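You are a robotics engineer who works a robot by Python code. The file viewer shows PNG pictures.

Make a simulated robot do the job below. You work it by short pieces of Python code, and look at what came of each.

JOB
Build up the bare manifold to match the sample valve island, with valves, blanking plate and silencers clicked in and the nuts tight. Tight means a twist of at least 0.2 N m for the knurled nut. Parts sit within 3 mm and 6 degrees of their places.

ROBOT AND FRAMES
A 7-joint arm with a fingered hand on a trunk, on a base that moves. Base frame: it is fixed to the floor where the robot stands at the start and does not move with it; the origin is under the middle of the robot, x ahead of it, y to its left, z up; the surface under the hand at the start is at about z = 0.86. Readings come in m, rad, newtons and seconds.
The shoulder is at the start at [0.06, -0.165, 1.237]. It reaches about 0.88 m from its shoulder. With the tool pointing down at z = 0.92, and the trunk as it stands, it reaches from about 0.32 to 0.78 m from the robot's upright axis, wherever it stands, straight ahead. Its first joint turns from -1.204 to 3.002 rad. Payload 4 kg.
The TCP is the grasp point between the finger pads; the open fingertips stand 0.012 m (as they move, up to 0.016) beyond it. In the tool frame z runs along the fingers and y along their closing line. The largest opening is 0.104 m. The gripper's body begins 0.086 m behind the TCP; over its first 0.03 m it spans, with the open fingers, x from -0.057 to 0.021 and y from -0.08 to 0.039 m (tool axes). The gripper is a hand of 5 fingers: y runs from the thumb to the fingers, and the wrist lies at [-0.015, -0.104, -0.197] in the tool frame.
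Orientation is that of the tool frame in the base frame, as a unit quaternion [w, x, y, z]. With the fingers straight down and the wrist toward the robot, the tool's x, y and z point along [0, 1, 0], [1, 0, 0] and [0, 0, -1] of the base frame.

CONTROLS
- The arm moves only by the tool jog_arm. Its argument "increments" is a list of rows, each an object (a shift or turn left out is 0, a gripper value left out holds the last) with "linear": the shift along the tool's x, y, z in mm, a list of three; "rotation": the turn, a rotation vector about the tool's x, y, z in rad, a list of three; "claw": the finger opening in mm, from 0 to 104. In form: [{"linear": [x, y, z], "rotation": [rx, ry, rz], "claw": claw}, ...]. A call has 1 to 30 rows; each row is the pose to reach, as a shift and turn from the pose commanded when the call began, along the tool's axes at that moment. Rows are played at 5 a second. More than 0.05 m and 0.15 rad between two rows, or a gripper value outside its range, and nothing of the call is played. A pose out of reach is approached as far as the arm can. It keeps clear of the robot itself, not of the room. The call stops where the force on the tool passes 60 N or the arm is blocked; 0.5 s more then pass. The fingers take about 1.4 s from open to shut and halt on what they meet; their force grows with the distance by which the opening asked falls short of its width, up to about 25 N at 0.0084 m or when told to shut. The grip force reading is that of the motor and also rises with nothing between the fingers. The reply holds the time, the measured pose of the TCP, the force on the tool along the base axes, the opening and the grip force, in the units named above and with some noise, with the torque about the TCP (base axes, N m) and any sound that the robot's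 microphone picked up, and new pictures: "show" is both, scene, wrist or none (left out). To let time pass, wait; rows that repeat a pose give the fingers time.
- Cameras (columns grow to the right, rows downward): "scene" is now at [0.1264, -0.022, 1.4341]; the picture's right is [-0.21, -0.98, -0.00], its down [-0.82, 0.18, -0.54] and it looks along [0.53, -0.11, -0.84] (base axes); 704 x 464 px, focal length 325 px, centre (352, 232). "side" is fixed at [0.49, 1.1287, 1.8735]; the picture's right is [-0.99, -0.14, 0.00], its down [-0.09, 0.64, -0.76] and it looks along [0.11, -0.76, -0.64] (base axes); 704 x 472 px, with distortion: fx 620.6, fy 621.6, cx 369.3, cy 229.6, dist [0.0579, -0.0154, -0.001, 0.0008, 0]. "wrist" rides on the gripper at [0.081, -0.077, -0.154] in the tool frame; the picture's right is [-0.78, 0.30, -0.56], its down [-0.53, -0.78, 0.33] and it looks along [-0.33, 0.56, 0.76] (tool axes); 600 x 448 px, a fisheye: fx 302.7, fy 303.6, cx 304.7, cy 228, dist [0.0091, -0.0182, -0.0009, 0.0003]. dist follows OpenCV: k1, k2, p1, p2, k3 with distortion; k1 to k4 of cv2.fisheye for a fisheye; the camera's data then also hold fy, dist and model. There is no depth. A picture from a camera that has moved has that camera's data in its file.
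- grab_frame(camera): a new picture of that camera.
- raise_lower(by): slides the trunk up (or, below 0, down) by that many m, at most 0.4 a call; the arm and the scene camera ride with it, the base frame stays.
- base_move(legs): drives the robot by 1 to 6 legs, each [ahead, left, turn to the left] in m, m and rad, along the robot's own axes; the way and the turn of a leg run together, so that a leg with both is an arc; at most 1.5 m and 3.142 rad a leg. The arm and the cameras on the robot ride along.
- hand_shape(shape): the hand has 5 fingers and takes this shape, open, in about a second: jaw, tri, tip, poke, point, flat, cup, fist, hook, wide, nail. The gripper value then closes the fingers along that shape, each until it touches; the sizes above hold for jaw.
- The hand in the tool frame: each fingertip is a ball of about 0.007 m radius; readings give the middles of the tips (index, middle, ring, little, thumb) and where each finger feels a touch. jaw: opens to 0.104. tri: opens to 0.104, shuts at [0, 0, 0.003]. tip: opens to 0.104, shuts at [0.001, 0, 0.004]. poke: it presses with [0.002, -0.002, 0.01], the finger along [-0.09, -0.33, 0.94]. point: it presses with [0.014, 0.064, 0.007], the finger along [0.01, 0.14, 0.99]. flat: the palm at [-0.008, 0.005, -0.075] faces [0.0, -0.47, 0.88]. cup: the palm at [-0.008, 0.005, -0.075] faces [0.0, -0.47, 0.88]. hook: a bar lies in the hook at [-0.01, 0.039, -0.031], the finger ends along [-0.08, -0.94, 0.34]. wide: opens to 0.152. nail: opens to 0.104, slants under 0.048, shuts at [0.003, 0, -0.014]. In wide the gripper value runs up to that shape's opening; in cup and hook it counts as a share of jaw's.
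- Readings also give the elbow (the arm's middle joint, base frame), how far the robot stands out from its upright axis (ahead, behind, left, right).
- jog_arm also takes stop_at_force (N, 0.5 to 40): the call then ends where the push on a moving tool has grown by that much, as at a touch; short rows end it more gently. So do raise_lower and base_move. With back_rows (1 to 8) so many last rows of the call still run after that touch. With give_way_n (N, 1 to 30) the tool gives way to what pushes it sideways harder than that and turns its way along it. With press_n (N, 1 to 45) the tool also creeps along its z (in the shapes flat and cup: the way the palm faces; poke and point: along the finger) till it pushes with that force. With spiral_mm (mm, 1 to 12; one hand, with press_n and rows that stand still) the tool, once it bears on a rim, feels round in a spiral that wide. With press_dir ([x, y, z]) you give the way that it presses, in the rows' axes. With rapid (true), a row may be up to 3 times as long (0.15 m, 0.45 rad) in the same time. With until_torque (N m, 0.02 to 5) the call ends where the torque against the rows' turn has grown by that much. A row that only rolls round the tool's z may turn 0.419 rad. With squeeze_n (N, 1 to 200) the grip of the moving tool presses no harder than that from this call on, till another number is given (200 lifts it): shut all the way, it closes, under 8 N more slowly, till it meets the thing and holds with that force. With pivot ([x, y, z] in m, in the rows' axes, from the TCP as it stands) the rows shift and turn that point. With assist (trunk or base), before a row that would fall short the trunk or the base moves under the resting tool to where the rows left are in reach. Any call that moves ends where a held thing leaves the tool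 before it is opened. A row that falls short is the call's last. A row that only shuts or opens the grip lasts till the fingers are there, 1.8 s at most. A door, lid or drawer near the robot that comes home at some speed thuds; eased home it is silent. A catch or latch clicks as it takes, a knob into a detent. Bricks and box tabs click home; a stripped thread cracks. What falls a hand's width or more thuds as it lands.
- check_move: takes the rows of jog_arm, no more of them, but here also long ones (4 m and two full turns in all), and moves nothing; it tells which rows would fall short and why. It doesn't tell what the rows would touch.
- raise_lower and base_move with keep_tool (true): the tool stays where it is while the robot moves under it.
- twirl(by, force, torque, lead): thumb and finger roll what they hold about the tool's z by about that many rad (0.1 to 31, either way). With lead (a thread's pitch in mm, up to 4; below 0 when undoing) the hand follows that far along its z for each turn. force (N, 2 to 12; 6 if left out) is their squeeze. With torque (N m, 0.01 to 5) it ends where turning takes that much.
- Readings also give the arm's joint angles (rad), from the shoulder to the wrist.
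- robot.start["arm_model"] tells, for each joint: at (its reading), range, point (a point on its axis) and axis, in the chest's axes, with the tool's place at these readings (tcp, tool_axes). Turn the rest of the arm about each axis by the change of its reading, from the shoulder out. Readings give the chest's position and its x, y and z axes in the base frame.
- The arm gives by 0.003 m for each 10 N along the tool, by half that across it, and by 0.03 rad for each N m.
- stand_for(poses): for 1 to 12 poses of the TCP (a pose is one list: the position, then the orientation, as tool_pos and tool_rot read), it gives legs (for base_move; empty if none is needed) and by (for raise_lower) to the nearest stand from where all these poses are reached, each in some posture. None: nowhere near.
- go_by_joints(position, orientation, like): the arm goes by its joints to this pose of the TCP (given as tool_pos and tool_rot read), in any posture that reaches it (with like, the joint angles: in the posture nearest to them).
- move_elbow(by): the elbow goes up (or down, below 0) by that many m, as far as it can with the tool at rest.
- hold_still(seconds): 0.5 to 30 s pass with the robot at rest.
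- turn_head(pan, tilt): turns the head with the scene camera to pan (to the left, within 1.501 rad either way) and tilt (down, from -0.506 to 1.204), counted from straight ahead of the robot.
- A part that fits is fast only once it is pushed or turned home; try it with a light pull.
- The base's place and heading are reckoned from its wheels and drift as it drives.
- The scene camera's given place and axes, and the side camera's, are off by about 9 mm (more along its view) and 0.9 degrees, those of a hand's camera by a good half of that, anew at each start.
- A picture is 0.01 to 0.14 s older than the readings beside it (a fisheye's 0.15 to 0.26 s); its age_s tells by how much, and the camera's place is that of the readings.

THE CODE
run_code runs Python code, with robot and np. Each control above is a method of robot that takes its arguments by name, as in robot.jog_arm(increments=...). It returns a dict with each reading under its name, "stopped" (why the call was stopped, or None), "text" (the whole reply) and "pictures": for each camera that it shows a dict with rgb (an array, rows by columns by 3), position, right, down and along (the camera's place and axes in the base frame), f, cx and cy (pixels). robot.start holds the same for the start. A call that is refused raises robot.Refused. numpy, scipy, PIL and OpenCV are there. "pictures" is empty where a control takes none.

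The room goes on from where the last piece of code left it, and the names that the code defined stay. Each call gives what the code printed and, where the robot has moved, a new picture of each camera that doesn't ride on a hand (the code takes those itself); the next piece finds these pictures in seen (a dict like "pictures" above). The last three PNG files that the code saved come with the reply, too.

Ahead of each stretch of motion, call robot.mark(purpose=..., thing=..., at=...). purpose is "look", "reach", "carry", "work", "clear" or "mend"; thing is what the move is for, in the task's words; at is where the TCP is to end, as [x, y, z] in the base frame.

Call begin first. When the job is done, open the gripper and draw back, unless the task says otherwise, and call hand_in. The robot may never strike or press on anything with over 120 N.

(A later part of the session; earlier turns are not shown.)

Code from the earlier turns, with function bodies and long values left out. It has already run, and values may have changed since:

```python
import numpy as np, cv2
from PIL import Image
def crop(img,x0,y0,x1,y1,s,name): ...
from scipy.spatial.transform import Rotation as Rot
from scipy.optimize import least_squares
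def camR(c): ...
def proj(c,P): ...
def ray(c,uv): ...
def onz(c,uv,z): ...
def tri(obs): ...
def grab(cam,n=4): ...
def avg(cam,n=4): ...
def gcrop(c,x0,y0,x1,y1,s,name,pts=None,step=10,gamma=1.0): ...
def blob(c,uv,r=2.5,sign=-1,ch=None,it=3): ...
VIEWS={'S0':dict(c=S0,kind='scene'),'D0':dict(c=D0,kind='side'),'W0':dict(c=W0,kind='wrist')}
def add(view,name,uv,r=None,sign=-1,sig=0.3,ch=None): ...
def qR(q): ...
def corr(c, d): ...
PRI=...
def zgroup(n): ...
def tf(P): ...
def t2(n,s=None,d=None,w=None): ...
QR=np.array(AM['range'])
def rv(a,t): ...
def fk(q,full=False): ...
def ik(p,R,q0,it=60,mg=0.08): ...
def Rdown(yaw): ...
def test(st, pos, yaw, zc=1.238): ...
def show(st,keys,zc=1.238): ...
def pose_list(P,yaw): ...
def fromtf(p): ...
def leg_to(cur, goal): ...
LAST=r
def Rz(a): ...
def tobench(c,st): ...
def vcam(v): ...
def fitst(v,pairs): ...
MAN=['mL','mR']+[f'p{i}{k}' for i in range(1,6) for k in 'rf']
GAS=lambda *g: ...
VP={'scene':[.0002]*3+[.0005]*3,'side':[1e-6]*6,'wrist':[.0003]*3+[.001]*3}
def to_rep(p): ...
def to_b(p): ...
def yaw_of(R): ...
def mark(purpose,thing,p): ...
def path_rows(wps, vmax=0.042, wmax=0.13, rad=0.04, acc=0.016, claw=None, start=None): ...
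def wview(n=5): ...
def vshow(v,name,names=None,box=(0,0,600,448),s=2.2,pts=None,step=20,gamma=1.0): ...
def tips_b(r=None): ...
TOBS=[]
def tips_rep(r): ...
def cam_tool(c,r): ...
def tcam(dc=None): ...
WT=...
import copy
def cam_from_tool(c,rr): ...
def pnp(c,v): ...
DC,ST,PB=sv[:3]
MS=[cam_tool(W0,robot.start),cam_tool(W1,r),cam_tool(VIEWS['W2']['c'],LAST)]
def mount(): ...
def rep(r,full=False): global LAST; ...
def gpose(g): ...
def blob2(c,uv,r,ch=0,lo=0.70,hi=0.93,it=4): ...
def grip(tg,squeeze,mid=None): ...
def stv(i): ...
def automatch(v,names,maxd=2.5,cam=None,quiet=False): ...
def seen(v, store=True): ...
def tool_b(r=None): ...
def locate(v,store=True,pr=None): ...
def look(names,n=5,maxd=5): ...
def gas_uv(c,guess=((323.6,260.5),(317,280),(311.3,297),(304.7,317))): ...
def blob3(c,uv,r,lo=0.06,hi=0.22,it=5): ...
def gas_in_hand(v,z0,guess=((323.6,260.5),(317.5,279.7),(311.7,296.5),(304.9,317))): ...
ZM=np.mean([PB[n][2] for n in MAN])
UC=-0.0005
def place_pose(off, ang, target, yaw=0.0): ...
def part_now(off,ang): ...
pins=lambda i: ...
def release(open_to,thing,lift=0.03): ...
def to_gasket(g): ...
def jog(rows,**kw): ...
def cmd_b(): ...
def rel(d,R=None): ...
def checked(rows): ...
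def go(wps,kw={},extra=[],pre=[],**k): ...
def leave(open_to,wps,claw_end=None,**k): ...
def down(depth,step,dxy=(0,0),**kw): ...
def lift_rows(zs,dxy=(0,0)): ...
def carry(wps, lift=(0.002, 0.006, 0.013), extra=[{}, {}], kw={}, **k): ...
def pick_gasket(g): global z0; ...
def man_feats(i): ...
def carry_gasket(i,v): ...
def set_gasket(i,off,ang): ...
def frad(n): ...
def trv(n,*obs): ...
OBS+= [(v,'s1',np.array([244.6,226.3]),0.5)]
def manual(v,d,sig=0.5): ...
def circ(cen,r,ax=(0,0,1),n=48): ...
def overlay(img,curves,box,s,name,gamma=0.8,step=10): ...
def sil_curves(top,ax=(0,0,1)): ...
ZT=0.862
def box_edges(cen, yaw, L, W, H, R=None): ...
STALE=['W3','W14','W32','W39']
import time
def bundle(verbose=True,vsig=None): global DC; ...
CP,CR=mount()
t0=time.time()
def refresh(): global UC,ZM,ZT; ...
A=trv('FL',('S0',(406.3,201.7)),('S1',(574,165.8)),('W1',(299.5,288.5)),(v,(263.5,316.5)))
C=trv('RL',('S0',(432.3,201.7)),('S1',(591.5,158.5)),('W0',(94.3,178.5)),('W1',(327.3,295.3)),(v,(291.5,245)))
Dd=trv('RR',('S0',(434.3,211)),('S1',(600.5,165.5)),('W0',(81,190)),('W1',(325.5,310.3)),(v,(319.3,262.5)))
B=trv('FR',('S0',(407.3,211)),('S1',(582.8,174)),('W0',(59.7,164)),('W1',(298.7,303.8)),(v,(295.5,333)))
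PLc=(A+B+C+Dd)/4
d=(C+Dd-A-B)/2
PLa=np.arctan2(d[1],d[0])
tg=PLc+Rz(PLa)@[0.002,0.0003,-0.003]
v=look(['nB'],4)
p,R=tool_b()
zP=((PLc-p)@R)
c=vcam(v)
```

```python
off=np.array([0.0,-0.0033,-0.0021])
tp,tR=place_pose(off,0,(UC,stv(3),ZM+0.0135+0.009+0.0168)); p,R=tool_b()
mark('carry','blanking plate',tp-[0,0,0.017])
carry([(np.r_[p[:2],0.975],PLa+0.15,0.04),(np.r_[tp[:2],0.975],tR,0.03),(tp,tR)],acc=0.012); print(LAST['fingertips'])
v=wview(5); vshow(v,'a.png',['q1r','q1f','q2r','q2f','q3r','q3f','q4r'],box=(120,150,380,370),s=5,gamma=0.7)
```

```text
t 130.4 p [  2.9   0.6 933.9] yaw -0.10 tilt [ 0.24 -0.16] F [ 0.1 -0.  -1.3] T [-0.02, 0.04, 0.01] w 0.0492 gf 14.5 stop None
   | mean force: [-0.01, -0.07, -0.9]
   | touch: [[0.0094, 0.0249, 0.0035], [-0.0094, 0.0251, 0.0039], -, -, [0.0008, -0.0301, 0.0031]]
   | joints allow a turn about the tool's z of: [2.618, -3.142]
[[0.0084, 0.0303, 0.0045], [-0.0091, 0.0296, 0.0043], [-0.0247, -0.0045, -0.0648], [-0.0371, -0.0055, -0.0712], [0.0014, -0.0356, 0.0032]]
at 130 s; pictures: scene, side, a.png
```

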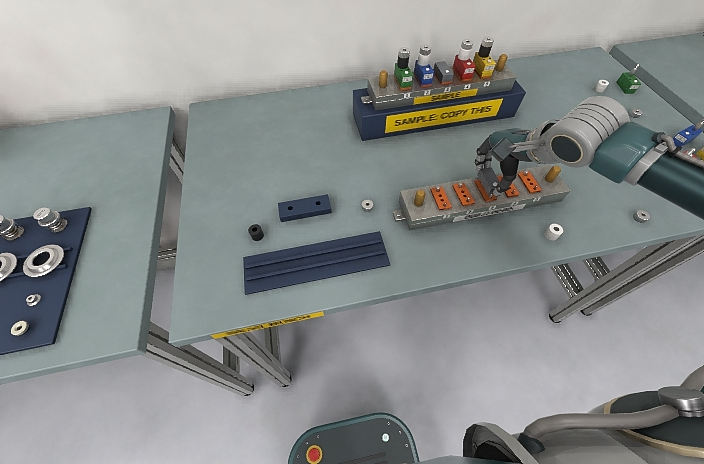

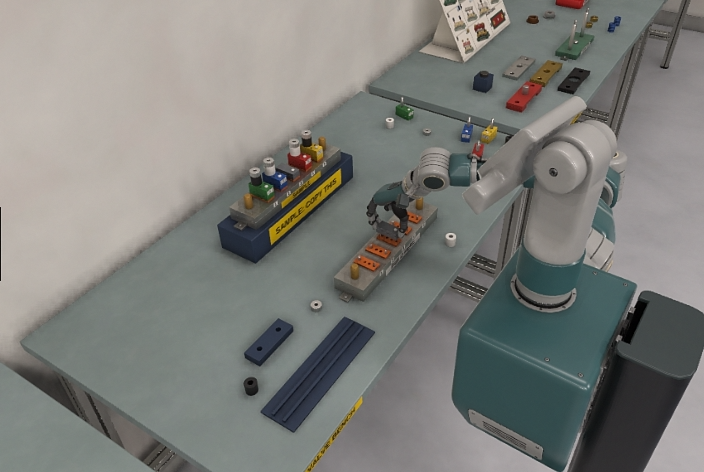

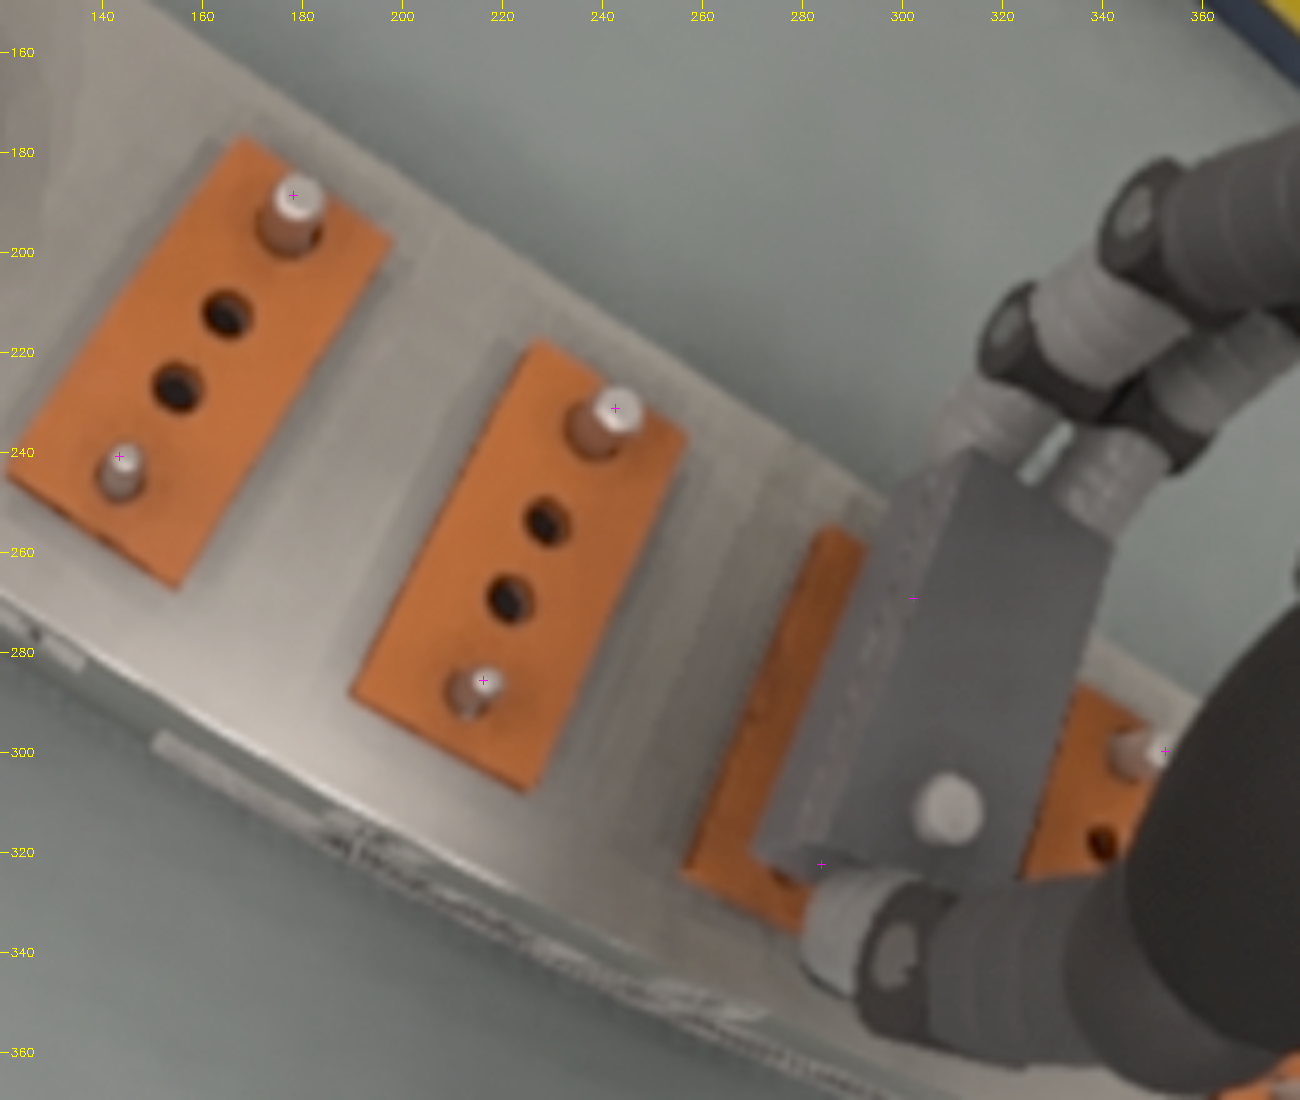

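```python
from scipy.ndimage import map_coordinates, gaussian_filter
def pin_top(c,uv,r):
    g=c['rgb'][:,:,2].astype(float); u,v=uv
    for _ in range(6):
        R=int(np.ceil(r+3)); x0=int(round(u));y0=int(round(v)); ys,xs=np.mgrid[y0-R:y0+R+1,x0-R:x0+R+1]
        p=g[ys,xs]; d=np.hypot(xs-u,ys-v); top=np.percentile(p[d<r],60)
        w=np.clip((p/top-0.72)/0.16,0,1)*np.clip(r+1.5-d,0,1)
        u,v=(w*xs).sum()/w.sum(),(w*ys).sum()/w.sum()
    return np.array([u,v])
def match_pins(v,names,sig=0.4):
    for it in range(2):
        c=vcam(v); d={}
        for n in names:
            uv=proj(c,PB[n])[0]; r=(0.0031 if n[2]=='r' else 0.0019)*303/np.linalg.norm(PB[n]-c['position'])
            d[n]=pin_top(c,uv,r)
        manual(v,d,sig); locate(v,it==1)
    print({k:np.round(x,1).tolist() for k,x in d.items()})
def edge_fit(img,cam,segs_fn,x0,prior,pts_fn=None,mask=None,iters=(4,3,2,1.5)):
    im=gaussian_filter(img.astype(float),(0.6,0.6,0)); x=np.array(x0,float)
    for w in iters:
        S=segs_fn(x); obs=[]
        for k,(a,b) in enumerate(S):
            n=max(3,int(np.linalg.norm(proj(cam,a)-proj(cam,b))/3)); 
            for t in np.linspace(0.08,0.92,n):
                P=a+(b-a)*t; q=proj(cam,[P,P+(b-a)*0.01]); d=q[1]-q[0]; d/=np.linalg.norm(d); nn=np.array([-d[1],d[0]])
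                if mask is not None and mask(q[0]): continue
                ss=np.arange(-w-1,w+1.01,0.25); pr=0
                for o in(-1,0,1):
                    pp=q[0]+ss[:,None]*nn+o*d; pr=pr+np.stack([map_coordinates(im[:,:,ch],[pp[:,1],pp[:,0]],order=1) for ch in range(3)],1)/3
                gr=np.linalg.norm(pr[4:]-pr[:-4],axis=1); sm=ss[2:-2]; j=np.argmax(gr)
                if j<2 or j>len(gr)-3 or gr[j]<2.0: continue
                lo,hi=max(0,j-4),min(len(gr),j+5); ww=np.clip(gr[lo:hi]-0.7*gr[j],0,None); s0=(ww*sm[lo:hi]).sum()/ww.sum()
                obs.append((k,t,q[0]+s0*nn,nn,min(1,gr[j]/8)))
        def res(y):
            S=segs_fn(y); P=np.array([S[k][0]+(S[k][1]-S[k][0])*t for k,t,_,_,_ in obs]); q=proj(cam,P)
            r=[((q-np.array([o[2] for o in obs]))*np.array([o[3] for o in obs])).sum(1)*np.array([o[4] for o in obs])/0.5,(y-x0)/prior]
            if pts_fn: r.append(pts_fn(y))
            return np.concatenate(r)
        s=least_squares(res,x,loss='cauchy',x_scale=prior); x=s.x
    return x,np.array([o[2] for o in obs]),np.median(np.abs(s.fun[:len(obs)]))*0.5
BL,BW=0.0556,0.0256
def hand_R(x): return Rot.from_rotvec([x[4],x[5],-x[3]]).as_matrix()
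def hand_box(x,H):
    R=hand_R(x); c=lambda sx,sy,z: x[:3]+R@[sx*BW/2,sy*BL/2,z]
    return [(c(1,1,0),c(-1,1,0)),(c(-1,1,0),c(-1,-0.8,0)),(c(1,1,0),c(1,-1,0)),(c(1,1,H),c(1,-1,H)),(c(1,1,0),c(1,1,H)),(c(1,-1,0),c(0.2,-1,0)),(c(1,-1,H),c(0.5,-1,H)),(c(1,-1,0),c(1,-1,H))]
def box_in_hand(v,H,x0,name='a.png',dot=True,zs=0.0007,box=(250,200,400,360)):
    tc=tcam(); img=VIEWS[v]['c']['rgb']; x0=np.r_[x0,0,0,0][:6]
    x,pts,e=edge_fit(img,tc,lambda y:hand_box(y,H),x0,np.array([.003,.003,zs,.05,.015,.015]))
    print('box in hand',np.round(x[:3]*1000,2),'yaw %.2f'%np.degrees(x[3]),'tilt',np.round(np.degrees(x[4:]),2),'n',len(pts),'med %.2f'%e)
    im=overlay(img,[proj(tc,np.linspace(a,b,6)) for a,b in hand_box(x,H)],box,7,None,gamma=0.7)
    for q in pts: cv2.circle(im,tuple(int(round(t)) for t in (q-box[:2]+0.5)*7-0.5),2,(255,0,255),-1)
    Image.fromarray(im).save(name); return x
match_pins(v,['q1r','q1f','q2r','q2f'])
x=box_in_hand(v,0.0168,[0.0005,-0.003,-0.0021])
bot=x[:3]+hand_R(x)@[0,0,0.0168]; print(part_now(bot,x[3]),UC,stv(3))
```

```text
W43 seen [  3.4   0.7 933.8] yaw -0.11 tilt [ 0.23 -0.15] n 4 rms 0.14 d [-0.3 -0.3 -0.5 -0.2 -0.3  0.2]
{'q1r': [179.2, 189.1], 'q1f': [144.4, 241.5], 'q2r': [243.3, 231.3], 'q2f': [216.9, 285.9]}
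box in hand [ 1.03 -3.82 -3.33] yaw -1.46 tilt [0.21 2.23] n 104 med 0.15
(array([-0.0004,  0.0024,  0.9203]), np.float64(-1.5666752281177263)) -0.0006759266907966602 0.00012846269388005425
at 130 s; pictures: a.png
```

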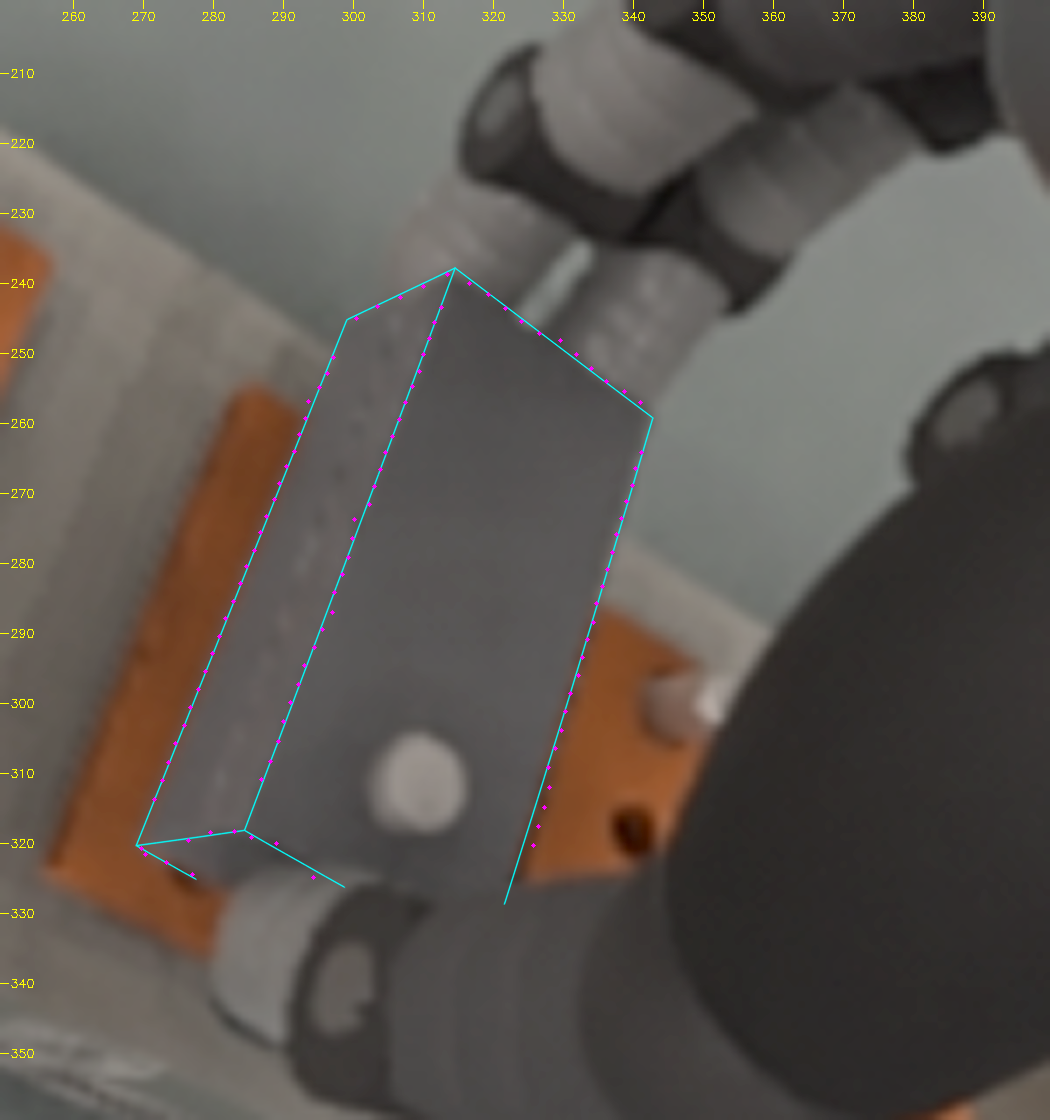

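```python
BL,BW=0.056,0.026
for H in (0.017,0.018):
    x=box_in_hand('W42',H,[0.0,-0.003,-0.0021],name='b.png')
    x=box_in_hand(v,H,[0.0005,-0.003,-0.0021])
    bot=x[:3]+hand_R(x)@[0,0,H]; print(part_now(bot,x[3]),UC,stv(3))
```

```text
box in hand [-0.22 -3.27 -1.72] yaw 0.06 tilt [0.2  1.92] n 103 med 0.14
box in hand [ 0.08 -3.05 -1.79] yaw -1.29 tilt [0.05 2.36] n 104 med 0.13
(array([0.0004, 0.0015, 0.9186]), np.float64(-1.4037660008071462)) -0.0006759266907966602 0.00012846269388005425
box in hand [-1.2  -2.44 -0.05] yaw 0.42 tilt [-0.39  0.74] n 104 med 0.15
box in hand [-0.68 -2.26 -0.55] yaw -0.90 tilt [-0.46  1.23] n 104 med 0.14
(array([0.0014, 0.0004, 0.9163]), np.float64(-1.0073167348037313)) -0.0006759266907966602 0.00012846269388005425
at 130 s; pictures: b.png, a.png
```

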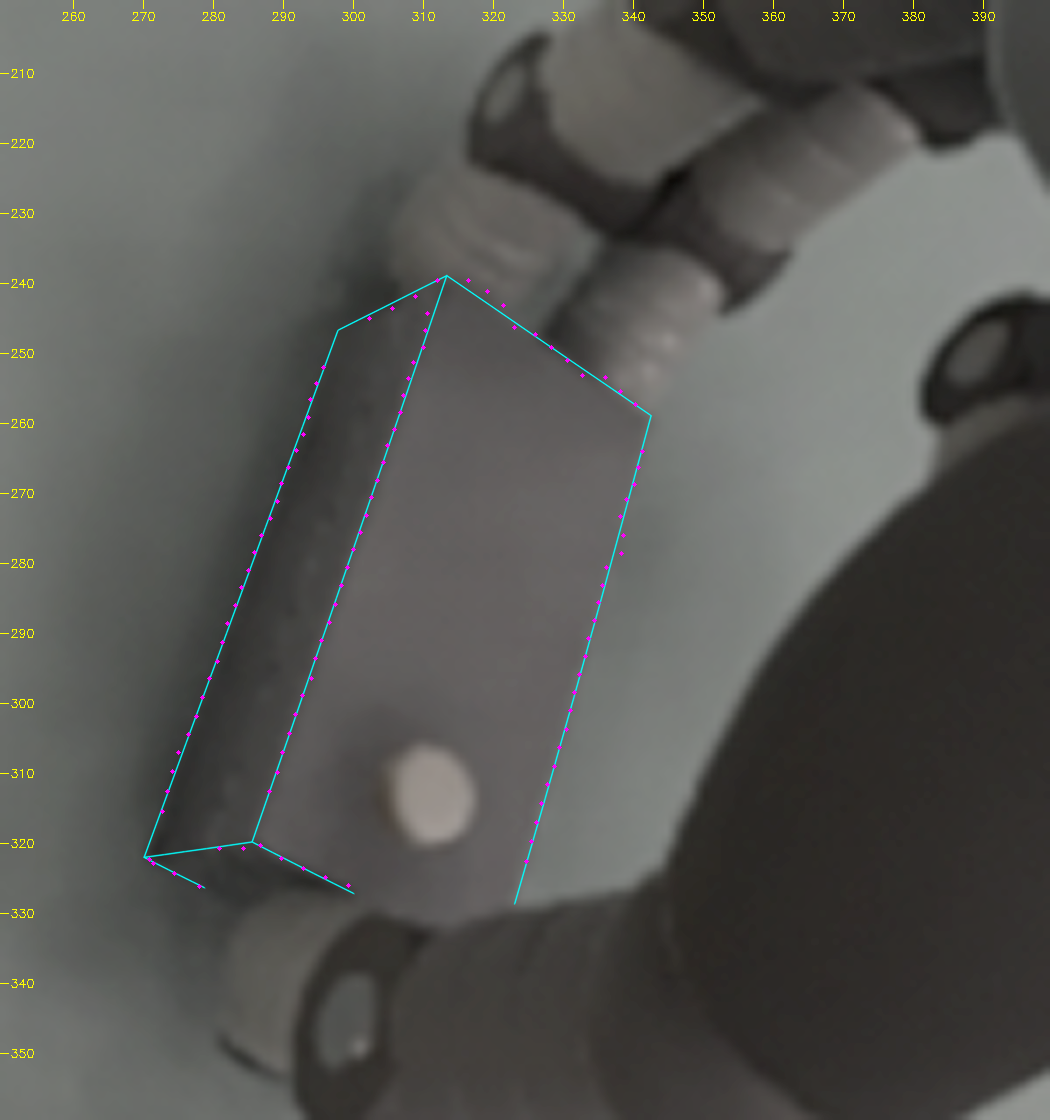

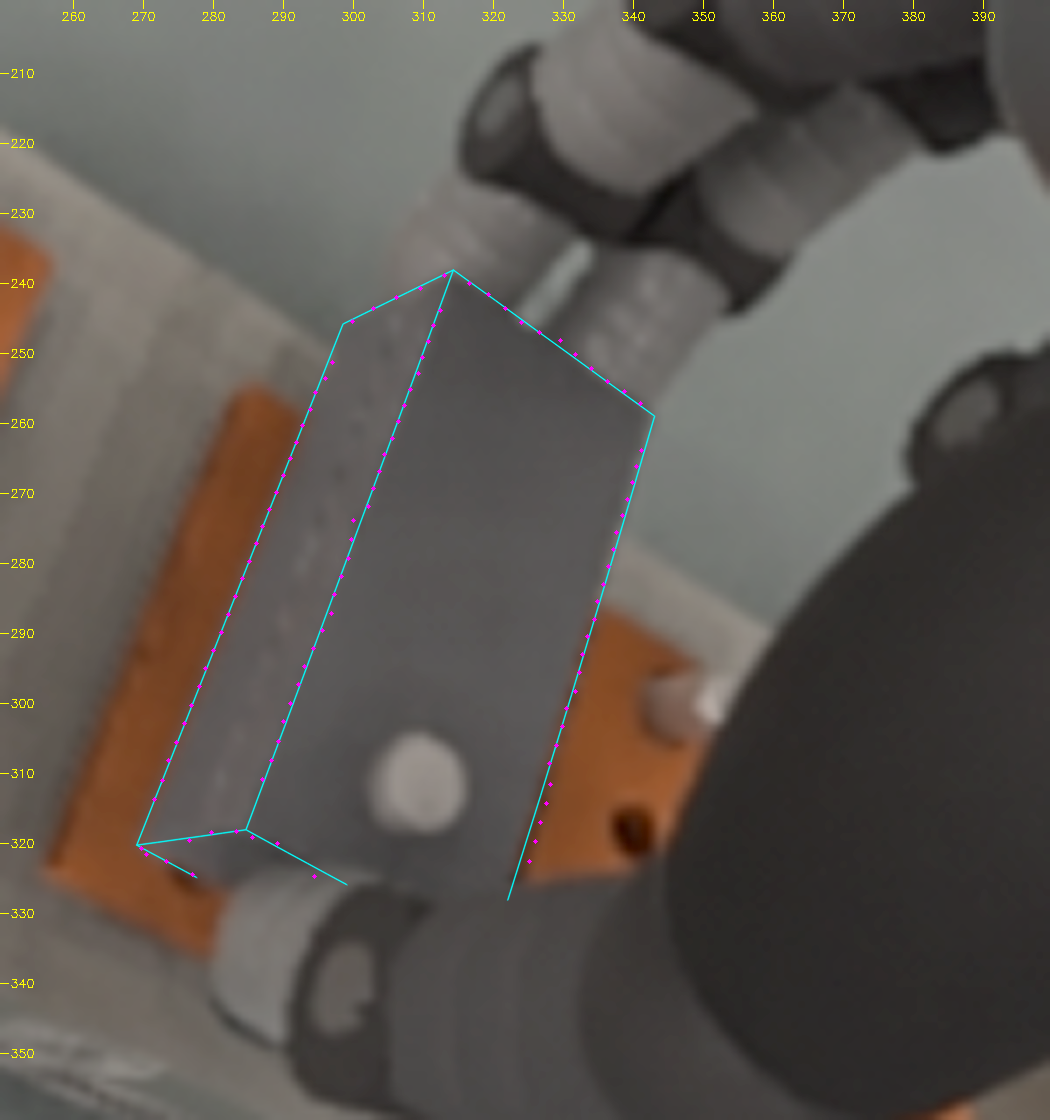

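```python
c=vcam(v)
def gas_segs(y):
    R=Rz(y[2]); f=lambda a,b:np.r_[y[0],y[1],ZM+0.005]+R@[a*y[3]/2,b*y[4]/2,0]
    return [(f(1,1),f(1,-1)),(f(1,-1),f(-1,-1)),(f(-1,-1),f(-1,1)),(f(-1,1),f(1,1))]
for i,hs in ((1,((165,212.3),(155,227))),(2,((229,253.7),(221.5,269)))):
    y,_,e=edge_fit(c['rgb'],c,gas_segs,np.array([0,stv(i),0,0.056,0.026]),np.array([.003,.003,.05,.003,.003]))
    H_=onz(c,np.array([blob3(c,h,6.5) for h in hs]),ZM+0.005); print(i,y,e,H_.mean(0)-np.r_[y[:2],0])
print(UC,[PB[n][0] for n in('p1r','p1f')])
```

```text
1 [-0.0005  0.0995 -0.008   0.0567  0.0256] 0.04297634895887958 [-0.0004  0.0001  0.901 ]
2 [-0.0007  0.0502 -0.0023  0.0567  0.0258] 0.2029063279139583 [-0.0005 -0.0002  0.901 ]
-0.0006759266907966602 [np.float64(0.005180675609143888), np.float64(-0.006819889314971077)]
at 130 s; pictures: none, as the robot has not moved
```

```python
UB=-0.0003
bot=np.array([0.0007,-0.0033,0.0147]); ang=np.radians(-1.3)
def set_block(i,bot,ang,above=0.004):
    tp,tR=place_pose(bot,ang,(UB,stv(i),ZM+0.0135+above))
    go([(tp,tR,0.002),(tp-[0,0,above+0.0085+0.001],tR)],vmax=0.003,acc=0.003,kw=dict(stop_at_force=4))
    h=(tool_b()[0][2]-bot[2]-ZM)*1000; print('bottom over manifold',h); return h
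h=set_block(3,bot,ang)
v=wview(3); vshow(v,'a.png',['q2r','q2f'],box=(200,200,380,370),s=6,gamma=0.7)
```

```text
t 132.1 p [  1.5  -1.5 926.7] yaw 1.32 tilt [-0.02  0.12] F [-0.5  0.2  1.3] T [0.02, 0.07, -0.05] w 0.0484 gf 14.4 stop stopped in row 6: the force on the tool changed by as much as was asked; the commanded pose now lies on the row's line, as far along as the tool got
   | touch: [[0.0091, 0.0252, 0.0041], [-0.0095, 0.0244, 0.0041], -, -, [-0.0002, -0.0309, 0.0026]]
   | joints allow a turn about the tool's z of: [2.618, -3.142]
   | stopped in row 6: the force on the tool changed by as much as was asked; the commanded pose now lies on the row's line, as far along as the tool got
bottom over manifold 16.00441051058843
at 132 s; pictures: scene, side, a.png
```

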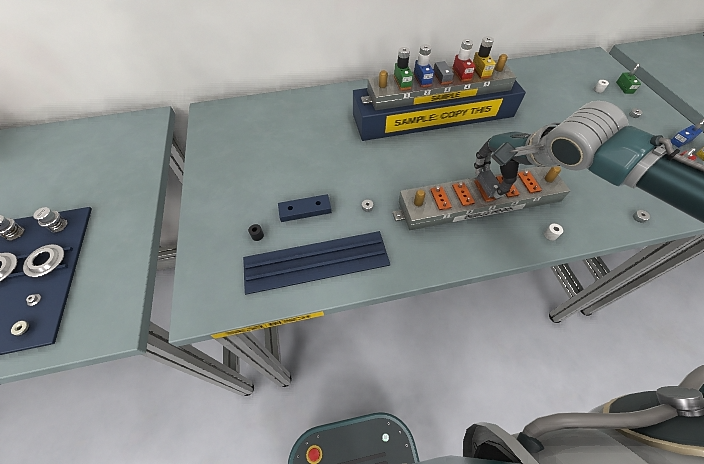

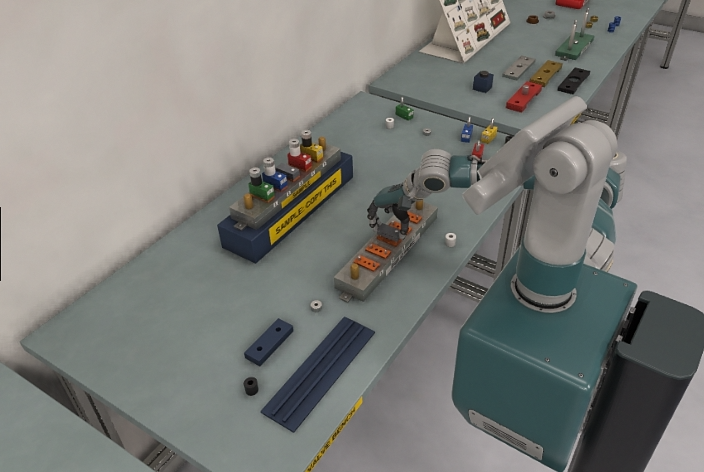

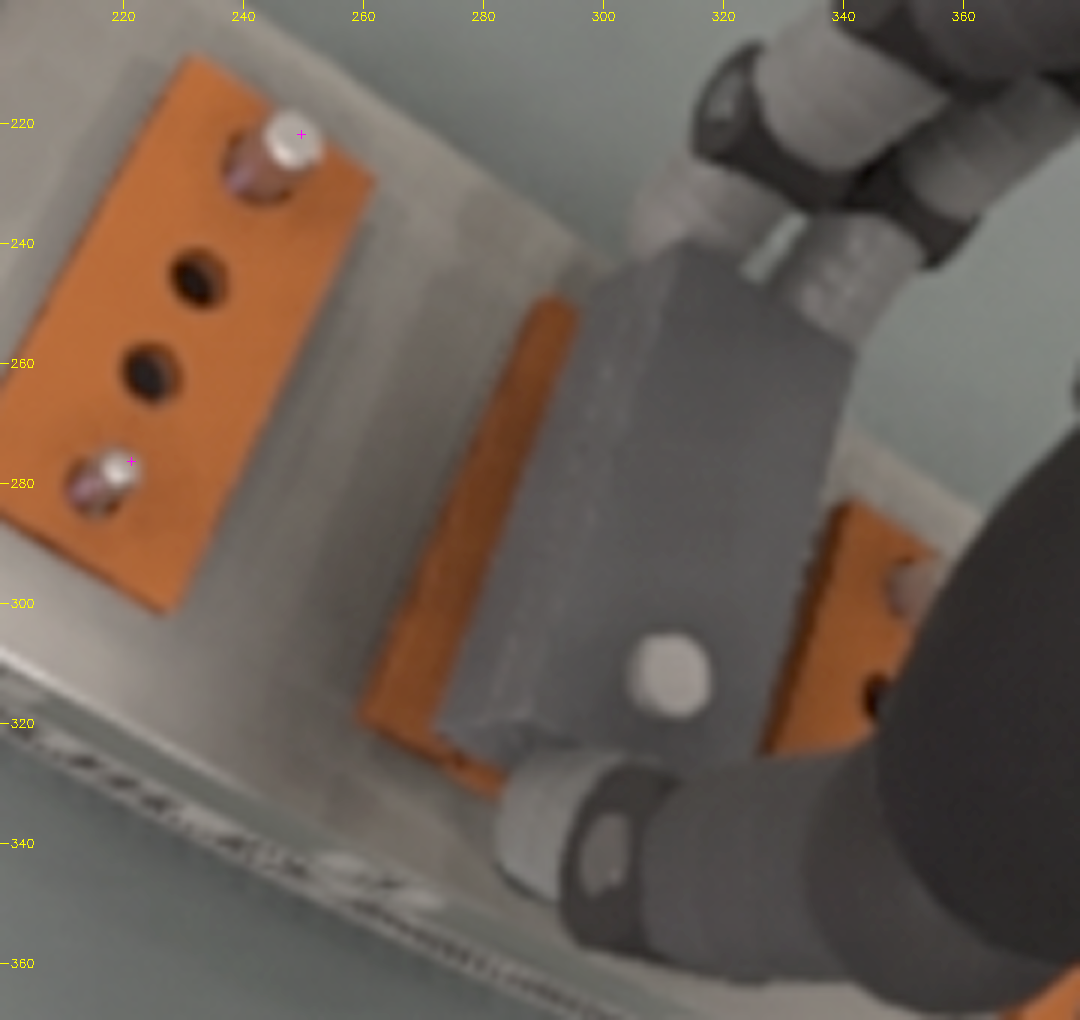

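```python
match_pins(v,['q1r','q1f','q2r','q2f'])
def box_in_hand(v,H,x0,name='a.png',zs=0.0003,box=(250,200,400,360),ts=0.01):
    tc=tcam(); img=VIEWS[v]['c']['rgb']; x0=np.r_[x0,0,0,0][:6]
    x,pts,e=edge_fit(img,tc,lambda y:hand_box(y,H),x0,np.array([.003,.003,zs,.05,ts,ts]))
    print('box in hand',np.round(x[:3]*1000,2),'yaw %.2f'%np.degrees(x[3]),'tilt',np.round(np.degrees(x[4:]),2),'n',len(pts),'med %.2f'%e)
    im=overlay(img,[proj(tc,np.linspace(a,b,6)) for a,b in hand_box(x,H)],box,7,None,gamma=0.7)
    for q in pts: cv2.circle(im,tuple(int(round(t)) for t in (q-box[:2]+0.5)*7-0.5),2,(255,0,255),-1)
    Image.fromarray(im).save(name); return x
for z_ in (-0.0025,-0.001):
    x=box_in_hand(v,0.018,[0.0005,-0.003,z_],zs=0.00005)
    bot=x[:3]+hand_R(x)@[0,0,0.018]; print(part_now(bot,x[3]),UB,stv(3))
S=avg('scene',3); gcrop(S,460,160,530,215,12,'b.png')
D=avg('side',3); gcrop(D,360,205,420,260,14,'c.png')
```

```text
W44 seen [  2.6  -1.3 924.8] yaw 1.32 tilt [-0.02  0.11] n 4 rms 0.16 d [ 0.7 -0.7  1.2 -0.   0.1 -0.1]
{'q1r': [183.1, 177.4], 'q1f': [145.3, 229.3], 'q2r': [248.3, 222.8], 'q2f': [219.2, 278.0]}
box in hand [-0.62 -3.03 -2.49] yaw -0.04 tilt [0.84 1.33] n 101 med 0.17
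(array([-0.0007, -0.0016,  0.9093]), np.float64(1.2850576142229224)) -0.0003 0.00012846269388005425
box in hand [-1.4  -2.31 -1.  ] yaw 0.49 tilt [0.29 1.56] n 97 med 0.15
(array([ 0.0003, -0.0023,  0.9078]), np.float64(1.815630471149539)) -0.0003 0.00012846269388005425
at 132 s; pictures: a.png, b.png, c.png
```

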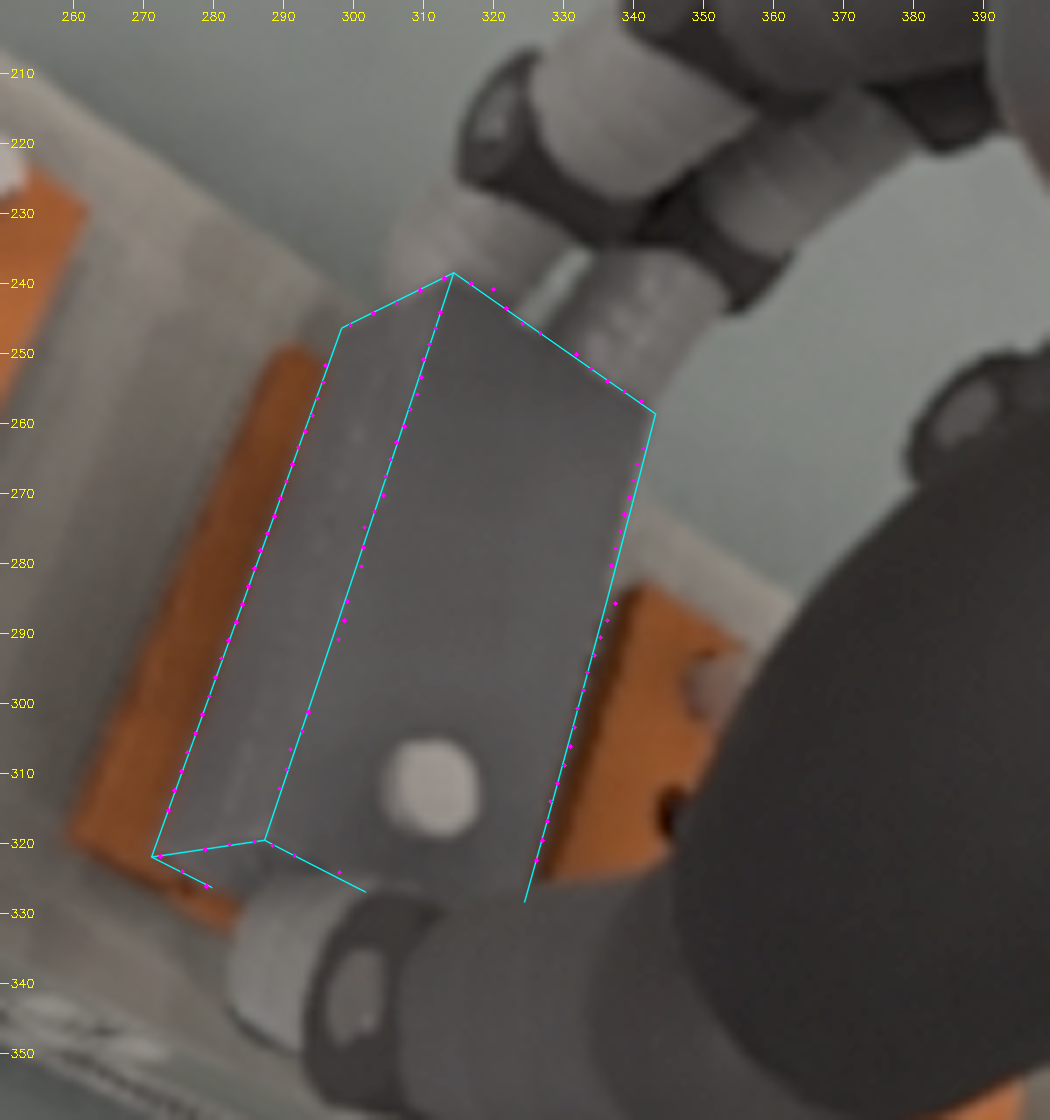

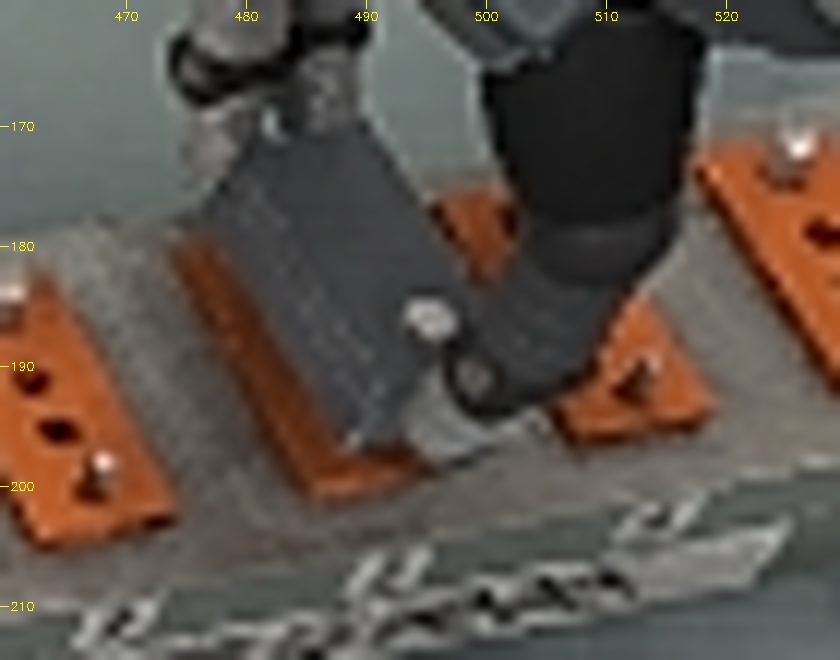

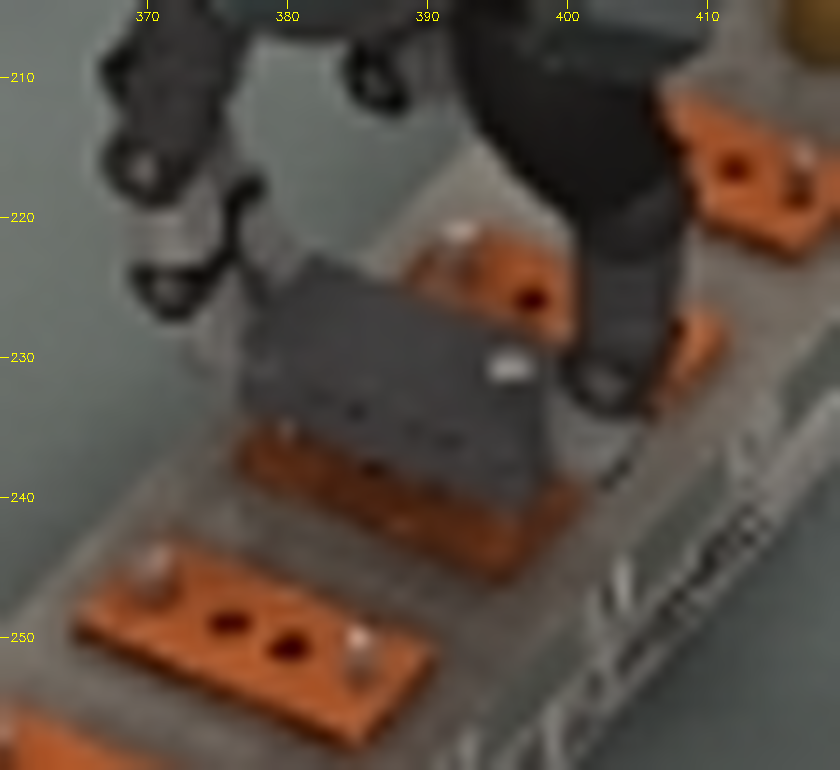

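```python
mark('mend','blanking plate',tool_b()[0]+[0.0003,0.0014,-0.0085])
rot=[0,0,float(np.radians(1.0))]
jog([{'linear':rel((0.0003,0.0014,z)),'rotation':rot} for z in (0.0005,-0.001,-0.0035,-0.006,-0.0085,-0.0105)],stop_at_force=4)
v=wview(3); match_pins(v,['q1r','q1f','q2r','q2f']); print((tool_b()[0][2]-0.0155-ZM)*1000)
vshow(v,'a.png',['q2r','q2f'],box=(200,200,380,370),s=6,gamma=0.7)
```

```text
t 134.2 p [  3.    0.9 916.6] yaw 0.27 tilt [-0.05  0.12] F [-1.4 -1.4 -0.4] T [-0.03, -0.03, 0.0] w 0.048 gf 13.7 stop stopped in row 6: the force on the tool changed by as much as was asked; the commanded pose now lies on the row's line, as far along as the tool got
   | touch: [[0.0091, 0.0251, 0.0047], [-0.0094, 0.025, 0.0044], -, -, [-0.0006, -0.0314, 0.0031]]
   | joints allow a turn about the tool's z of: [2.618, -3.142]
   | heard: snap
   | stopped in row 6: the force on the tool changed by as much as was asked; the commanded pose now lies on the row's line, as far along as the tool got
W45 seen [  3.2   0.5 916.9] yaw 0.26 tilt [-0.06  0.13] n 4 rms 0.17 d [-0.2 -0.7  0.6 -0.2 -0.2  0.1]
{'q1r': [186.3, 175.3], 'q1f': [148.0, 230.5], 'q2r': [254.7, 221.5], 'q2f': [226.4, 279.5]}
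5.391237332458498
at 134 s; pictures: scene, side, a.png
```

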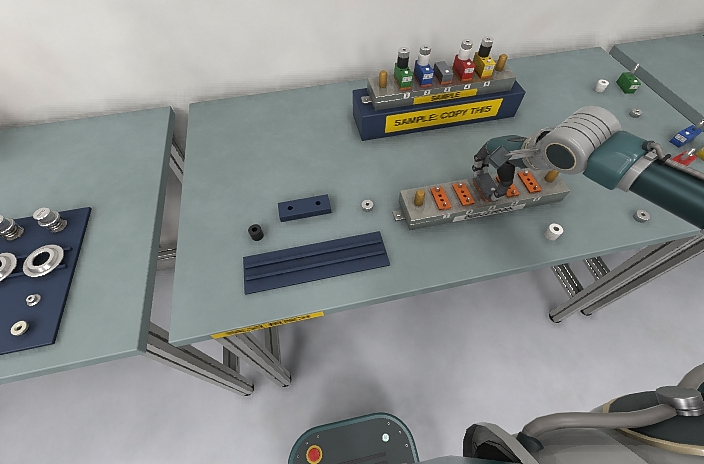

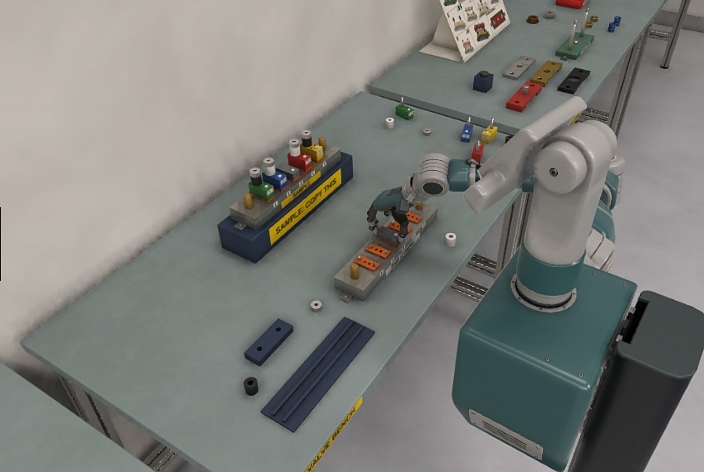

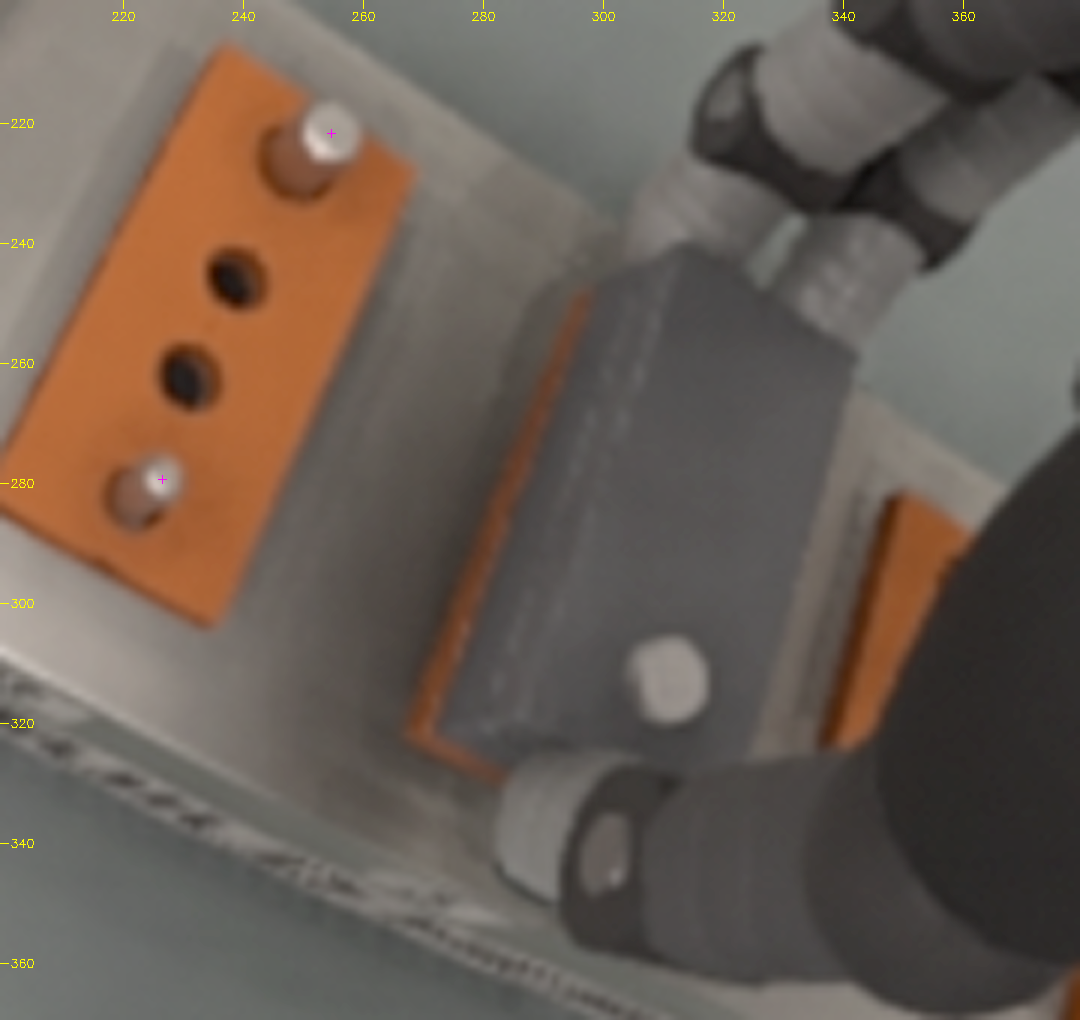

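```python
mark('work','blanking plate',tool_b()[0])
def press_pull(dn=(3,6,7),up=(3,-1,-3.5,-3.5)):
    jog([{'linear':[0,0,z]} for z in dn+up])
press_pull()
PARTS={'st1':((3,100,30),0),'st1h':((3,100,110),0),'st5':((3,-100,30),0),'n5':((12,-100,72),0),'n2':((12,50,72),0),'cW1':((-114,-103,-15),15),'nC':((-116,-308,-20),0),'nB':((87,-210,-20),0),'nD':((180,-523,-20),-10),
'G':((288,-576,-10),-10),'Gh':((288,-576,60),-10),'B':((66,-565,-10),-73),'Y':((7,-593,-10),-91),'R':((-5,-487,-10),104),'cW2':((299,-498,-15),-10),'cK2':((-59,-598,-15),-20)}
def margin(st,zc):
    out={}
    for k,(p,y) in PARTS.items():
        e,q,pc=test(np.array(st),p,y,zc-0.0); 
        out[k]=(e*1000,min((q-QR[:,0]).min(),(QR[:,1]-q).min()),q[3])
    return out
for st in [(-480,-200,10),(-480,-150,10),(-470,-200,0),(-470,-150,0),(-500,-200,20),(-460,-180,10),(-440,-170,0)]:
  for zc in (1.238,1.17):
    m=margin(st,zc); print(st,zc,' '.join(f"{k}:{v[0]:.0f}/{v[1]:.2f}" for k,v in m.items() if v[0]>0.5 or v[1]<0.3), 'elbow G %.2f st1 %.2f'%(m['G'][2],m['st1'][2]))
```

```text
t 135.6 p [  3.7   1.  918.2] yaw 0.29 tilt [0.03 0.13] F [-1.1 -0.4 -6.6] T [0.03, -0.01, -0.02] w 0.0477 gf 13.6 stop None
   | touch: [[0.0078, 0.0246, 0.0038], [-0.0089, 0.0247, 0.0038], -, -, [0.0004, -0.0312, 0.0036]]
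   | joints allow a turn about the tool's z of: [2.618, -3.142]
(-480, -200, 10) 1.238 st1:0/0.24 st1h:0/0.18 st5:0/0.19 n5:0/0.12 n2:0/0.16 cW1:0/0.24 nC:29/0.08 Y:0/0.24 elbow G 0.66 st1 1.39
(-480, -200, 10) 1.17 st1:0/0.19 st1h:0/0.15 st5:0/0.08 n5:0/0.08 n2:0/0.12 cW1:0/0.08 nC:63/0.08 B:0/0.20 Y:0/0.10 elbow G 0.79 st1 1.44
(-480, -150, 10) 1.238 st1:0/0.21 st1h:0/0.12 st5:0/0.23 n5:0/0.16 n2:0/0.12 cW1:0/0.14 nC:29/0.08 elbow G 0.36 st1 1.58
(-480, -150, 10) 1.17 st1:0/0.13 st1h:0/0.09 st5:0/0.08 n5:0/0.08 n2:0/0.09 cW1:12/0.08 nC:62/0.08 Y:0/0.25 elbow G 0.57 st1 1.63
(-470, -200, 0) 1.238 st1:0/0.08 st1h:0/0.08 st5:0/0.21 n5:0/0.15 n2:0/0.21 cW1:0/0.25 nC:15/0.08 B:0/0.24 Y:0/0.09 elbow G 0.52 st1 1.28
(-470, -200, 0) 1.17 st1:0/0.08 st1h:0/0.08 st5:0/0.09 n5:0/0.11 n2:0/0.19 cW1:0/0.09 nC:47/0.08 B:0/0.10 Y:0/0.08 elbow G 0.68 st1 1.33
(-470, -150, 0) 1.238 st1:0/0.20 st1h:0/0.19 st5:0/0.23 n5:0/0.17 n2:0/0.17 cW1:0/0.20 nC:18/0.08 G:4/0.09 Y:0/0.21 elbow G 0.12 st1 1.49
(-470, -150, 0) 1.17 st1:0/0.20 st1h:0/0.16 st5:0/0.10 n5:0/0.08 n2:0/0.14 cW1:0/0.10 nC:50/0.08 B:0/0.21 Y:0/0.08 elbow G 0.41 st1 1.53
(-500, -200, 20) 1.238 st1:0/0.23 st1h:0/0.12 st5:0/0.20 n5:0/0.13 n2:0/0.13 cW1:0/0.19 nC:33/0.08 elbow G 0.64 st1 1.47
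(-500, -200, 20) 1.17 st1:0/0.13 st1h:0/0.09 st5:0/0.08 n5:0/0.08 n2:0/0.08 cW1:0/0.08 nC:67/0.08 elbow G 0.77 st1 1.52
(-460, -180, 10) 1.238 st1:0/0.19 st1h:0/0.13 st5:0/0.16 n5:0/0.09 n2:0/0.14 cW1:0/0.15 nC:45/0.08 elbow G 0.77 st1 1.52
(-460, -180, 10) 1.17 st1:0/0.14 st1h:0/0.11 st5:0/0.08 n5:0/0.08 n2:0/0.09 cW1:7/0.08 nC:80/0.08 B:0/0.27 Y:0/0.20 elbow G 0.88 st1 1.57
(-440, -170, 0) 1.238 st1:0/0.16 st1h:0/0.16 st5:0/0.16 n5:0/0.09 n2:0/0.16 cW1:0/0.17 nC:40/0.08 Y:0/0.18 elbow G 0.72 st1 1.49
(-440, -170, 0) 1.17 st1:0/0.16 st1h:0/0.16 st5:0/0.08 n5:0/0.10 n2:0/0.13 cW1:1/0.08 nC:75/0.08 B:0/0.16 Y:0/0.08 elbow G 0.84 st1 1.54
at 136 s; pictures: scene, side
```

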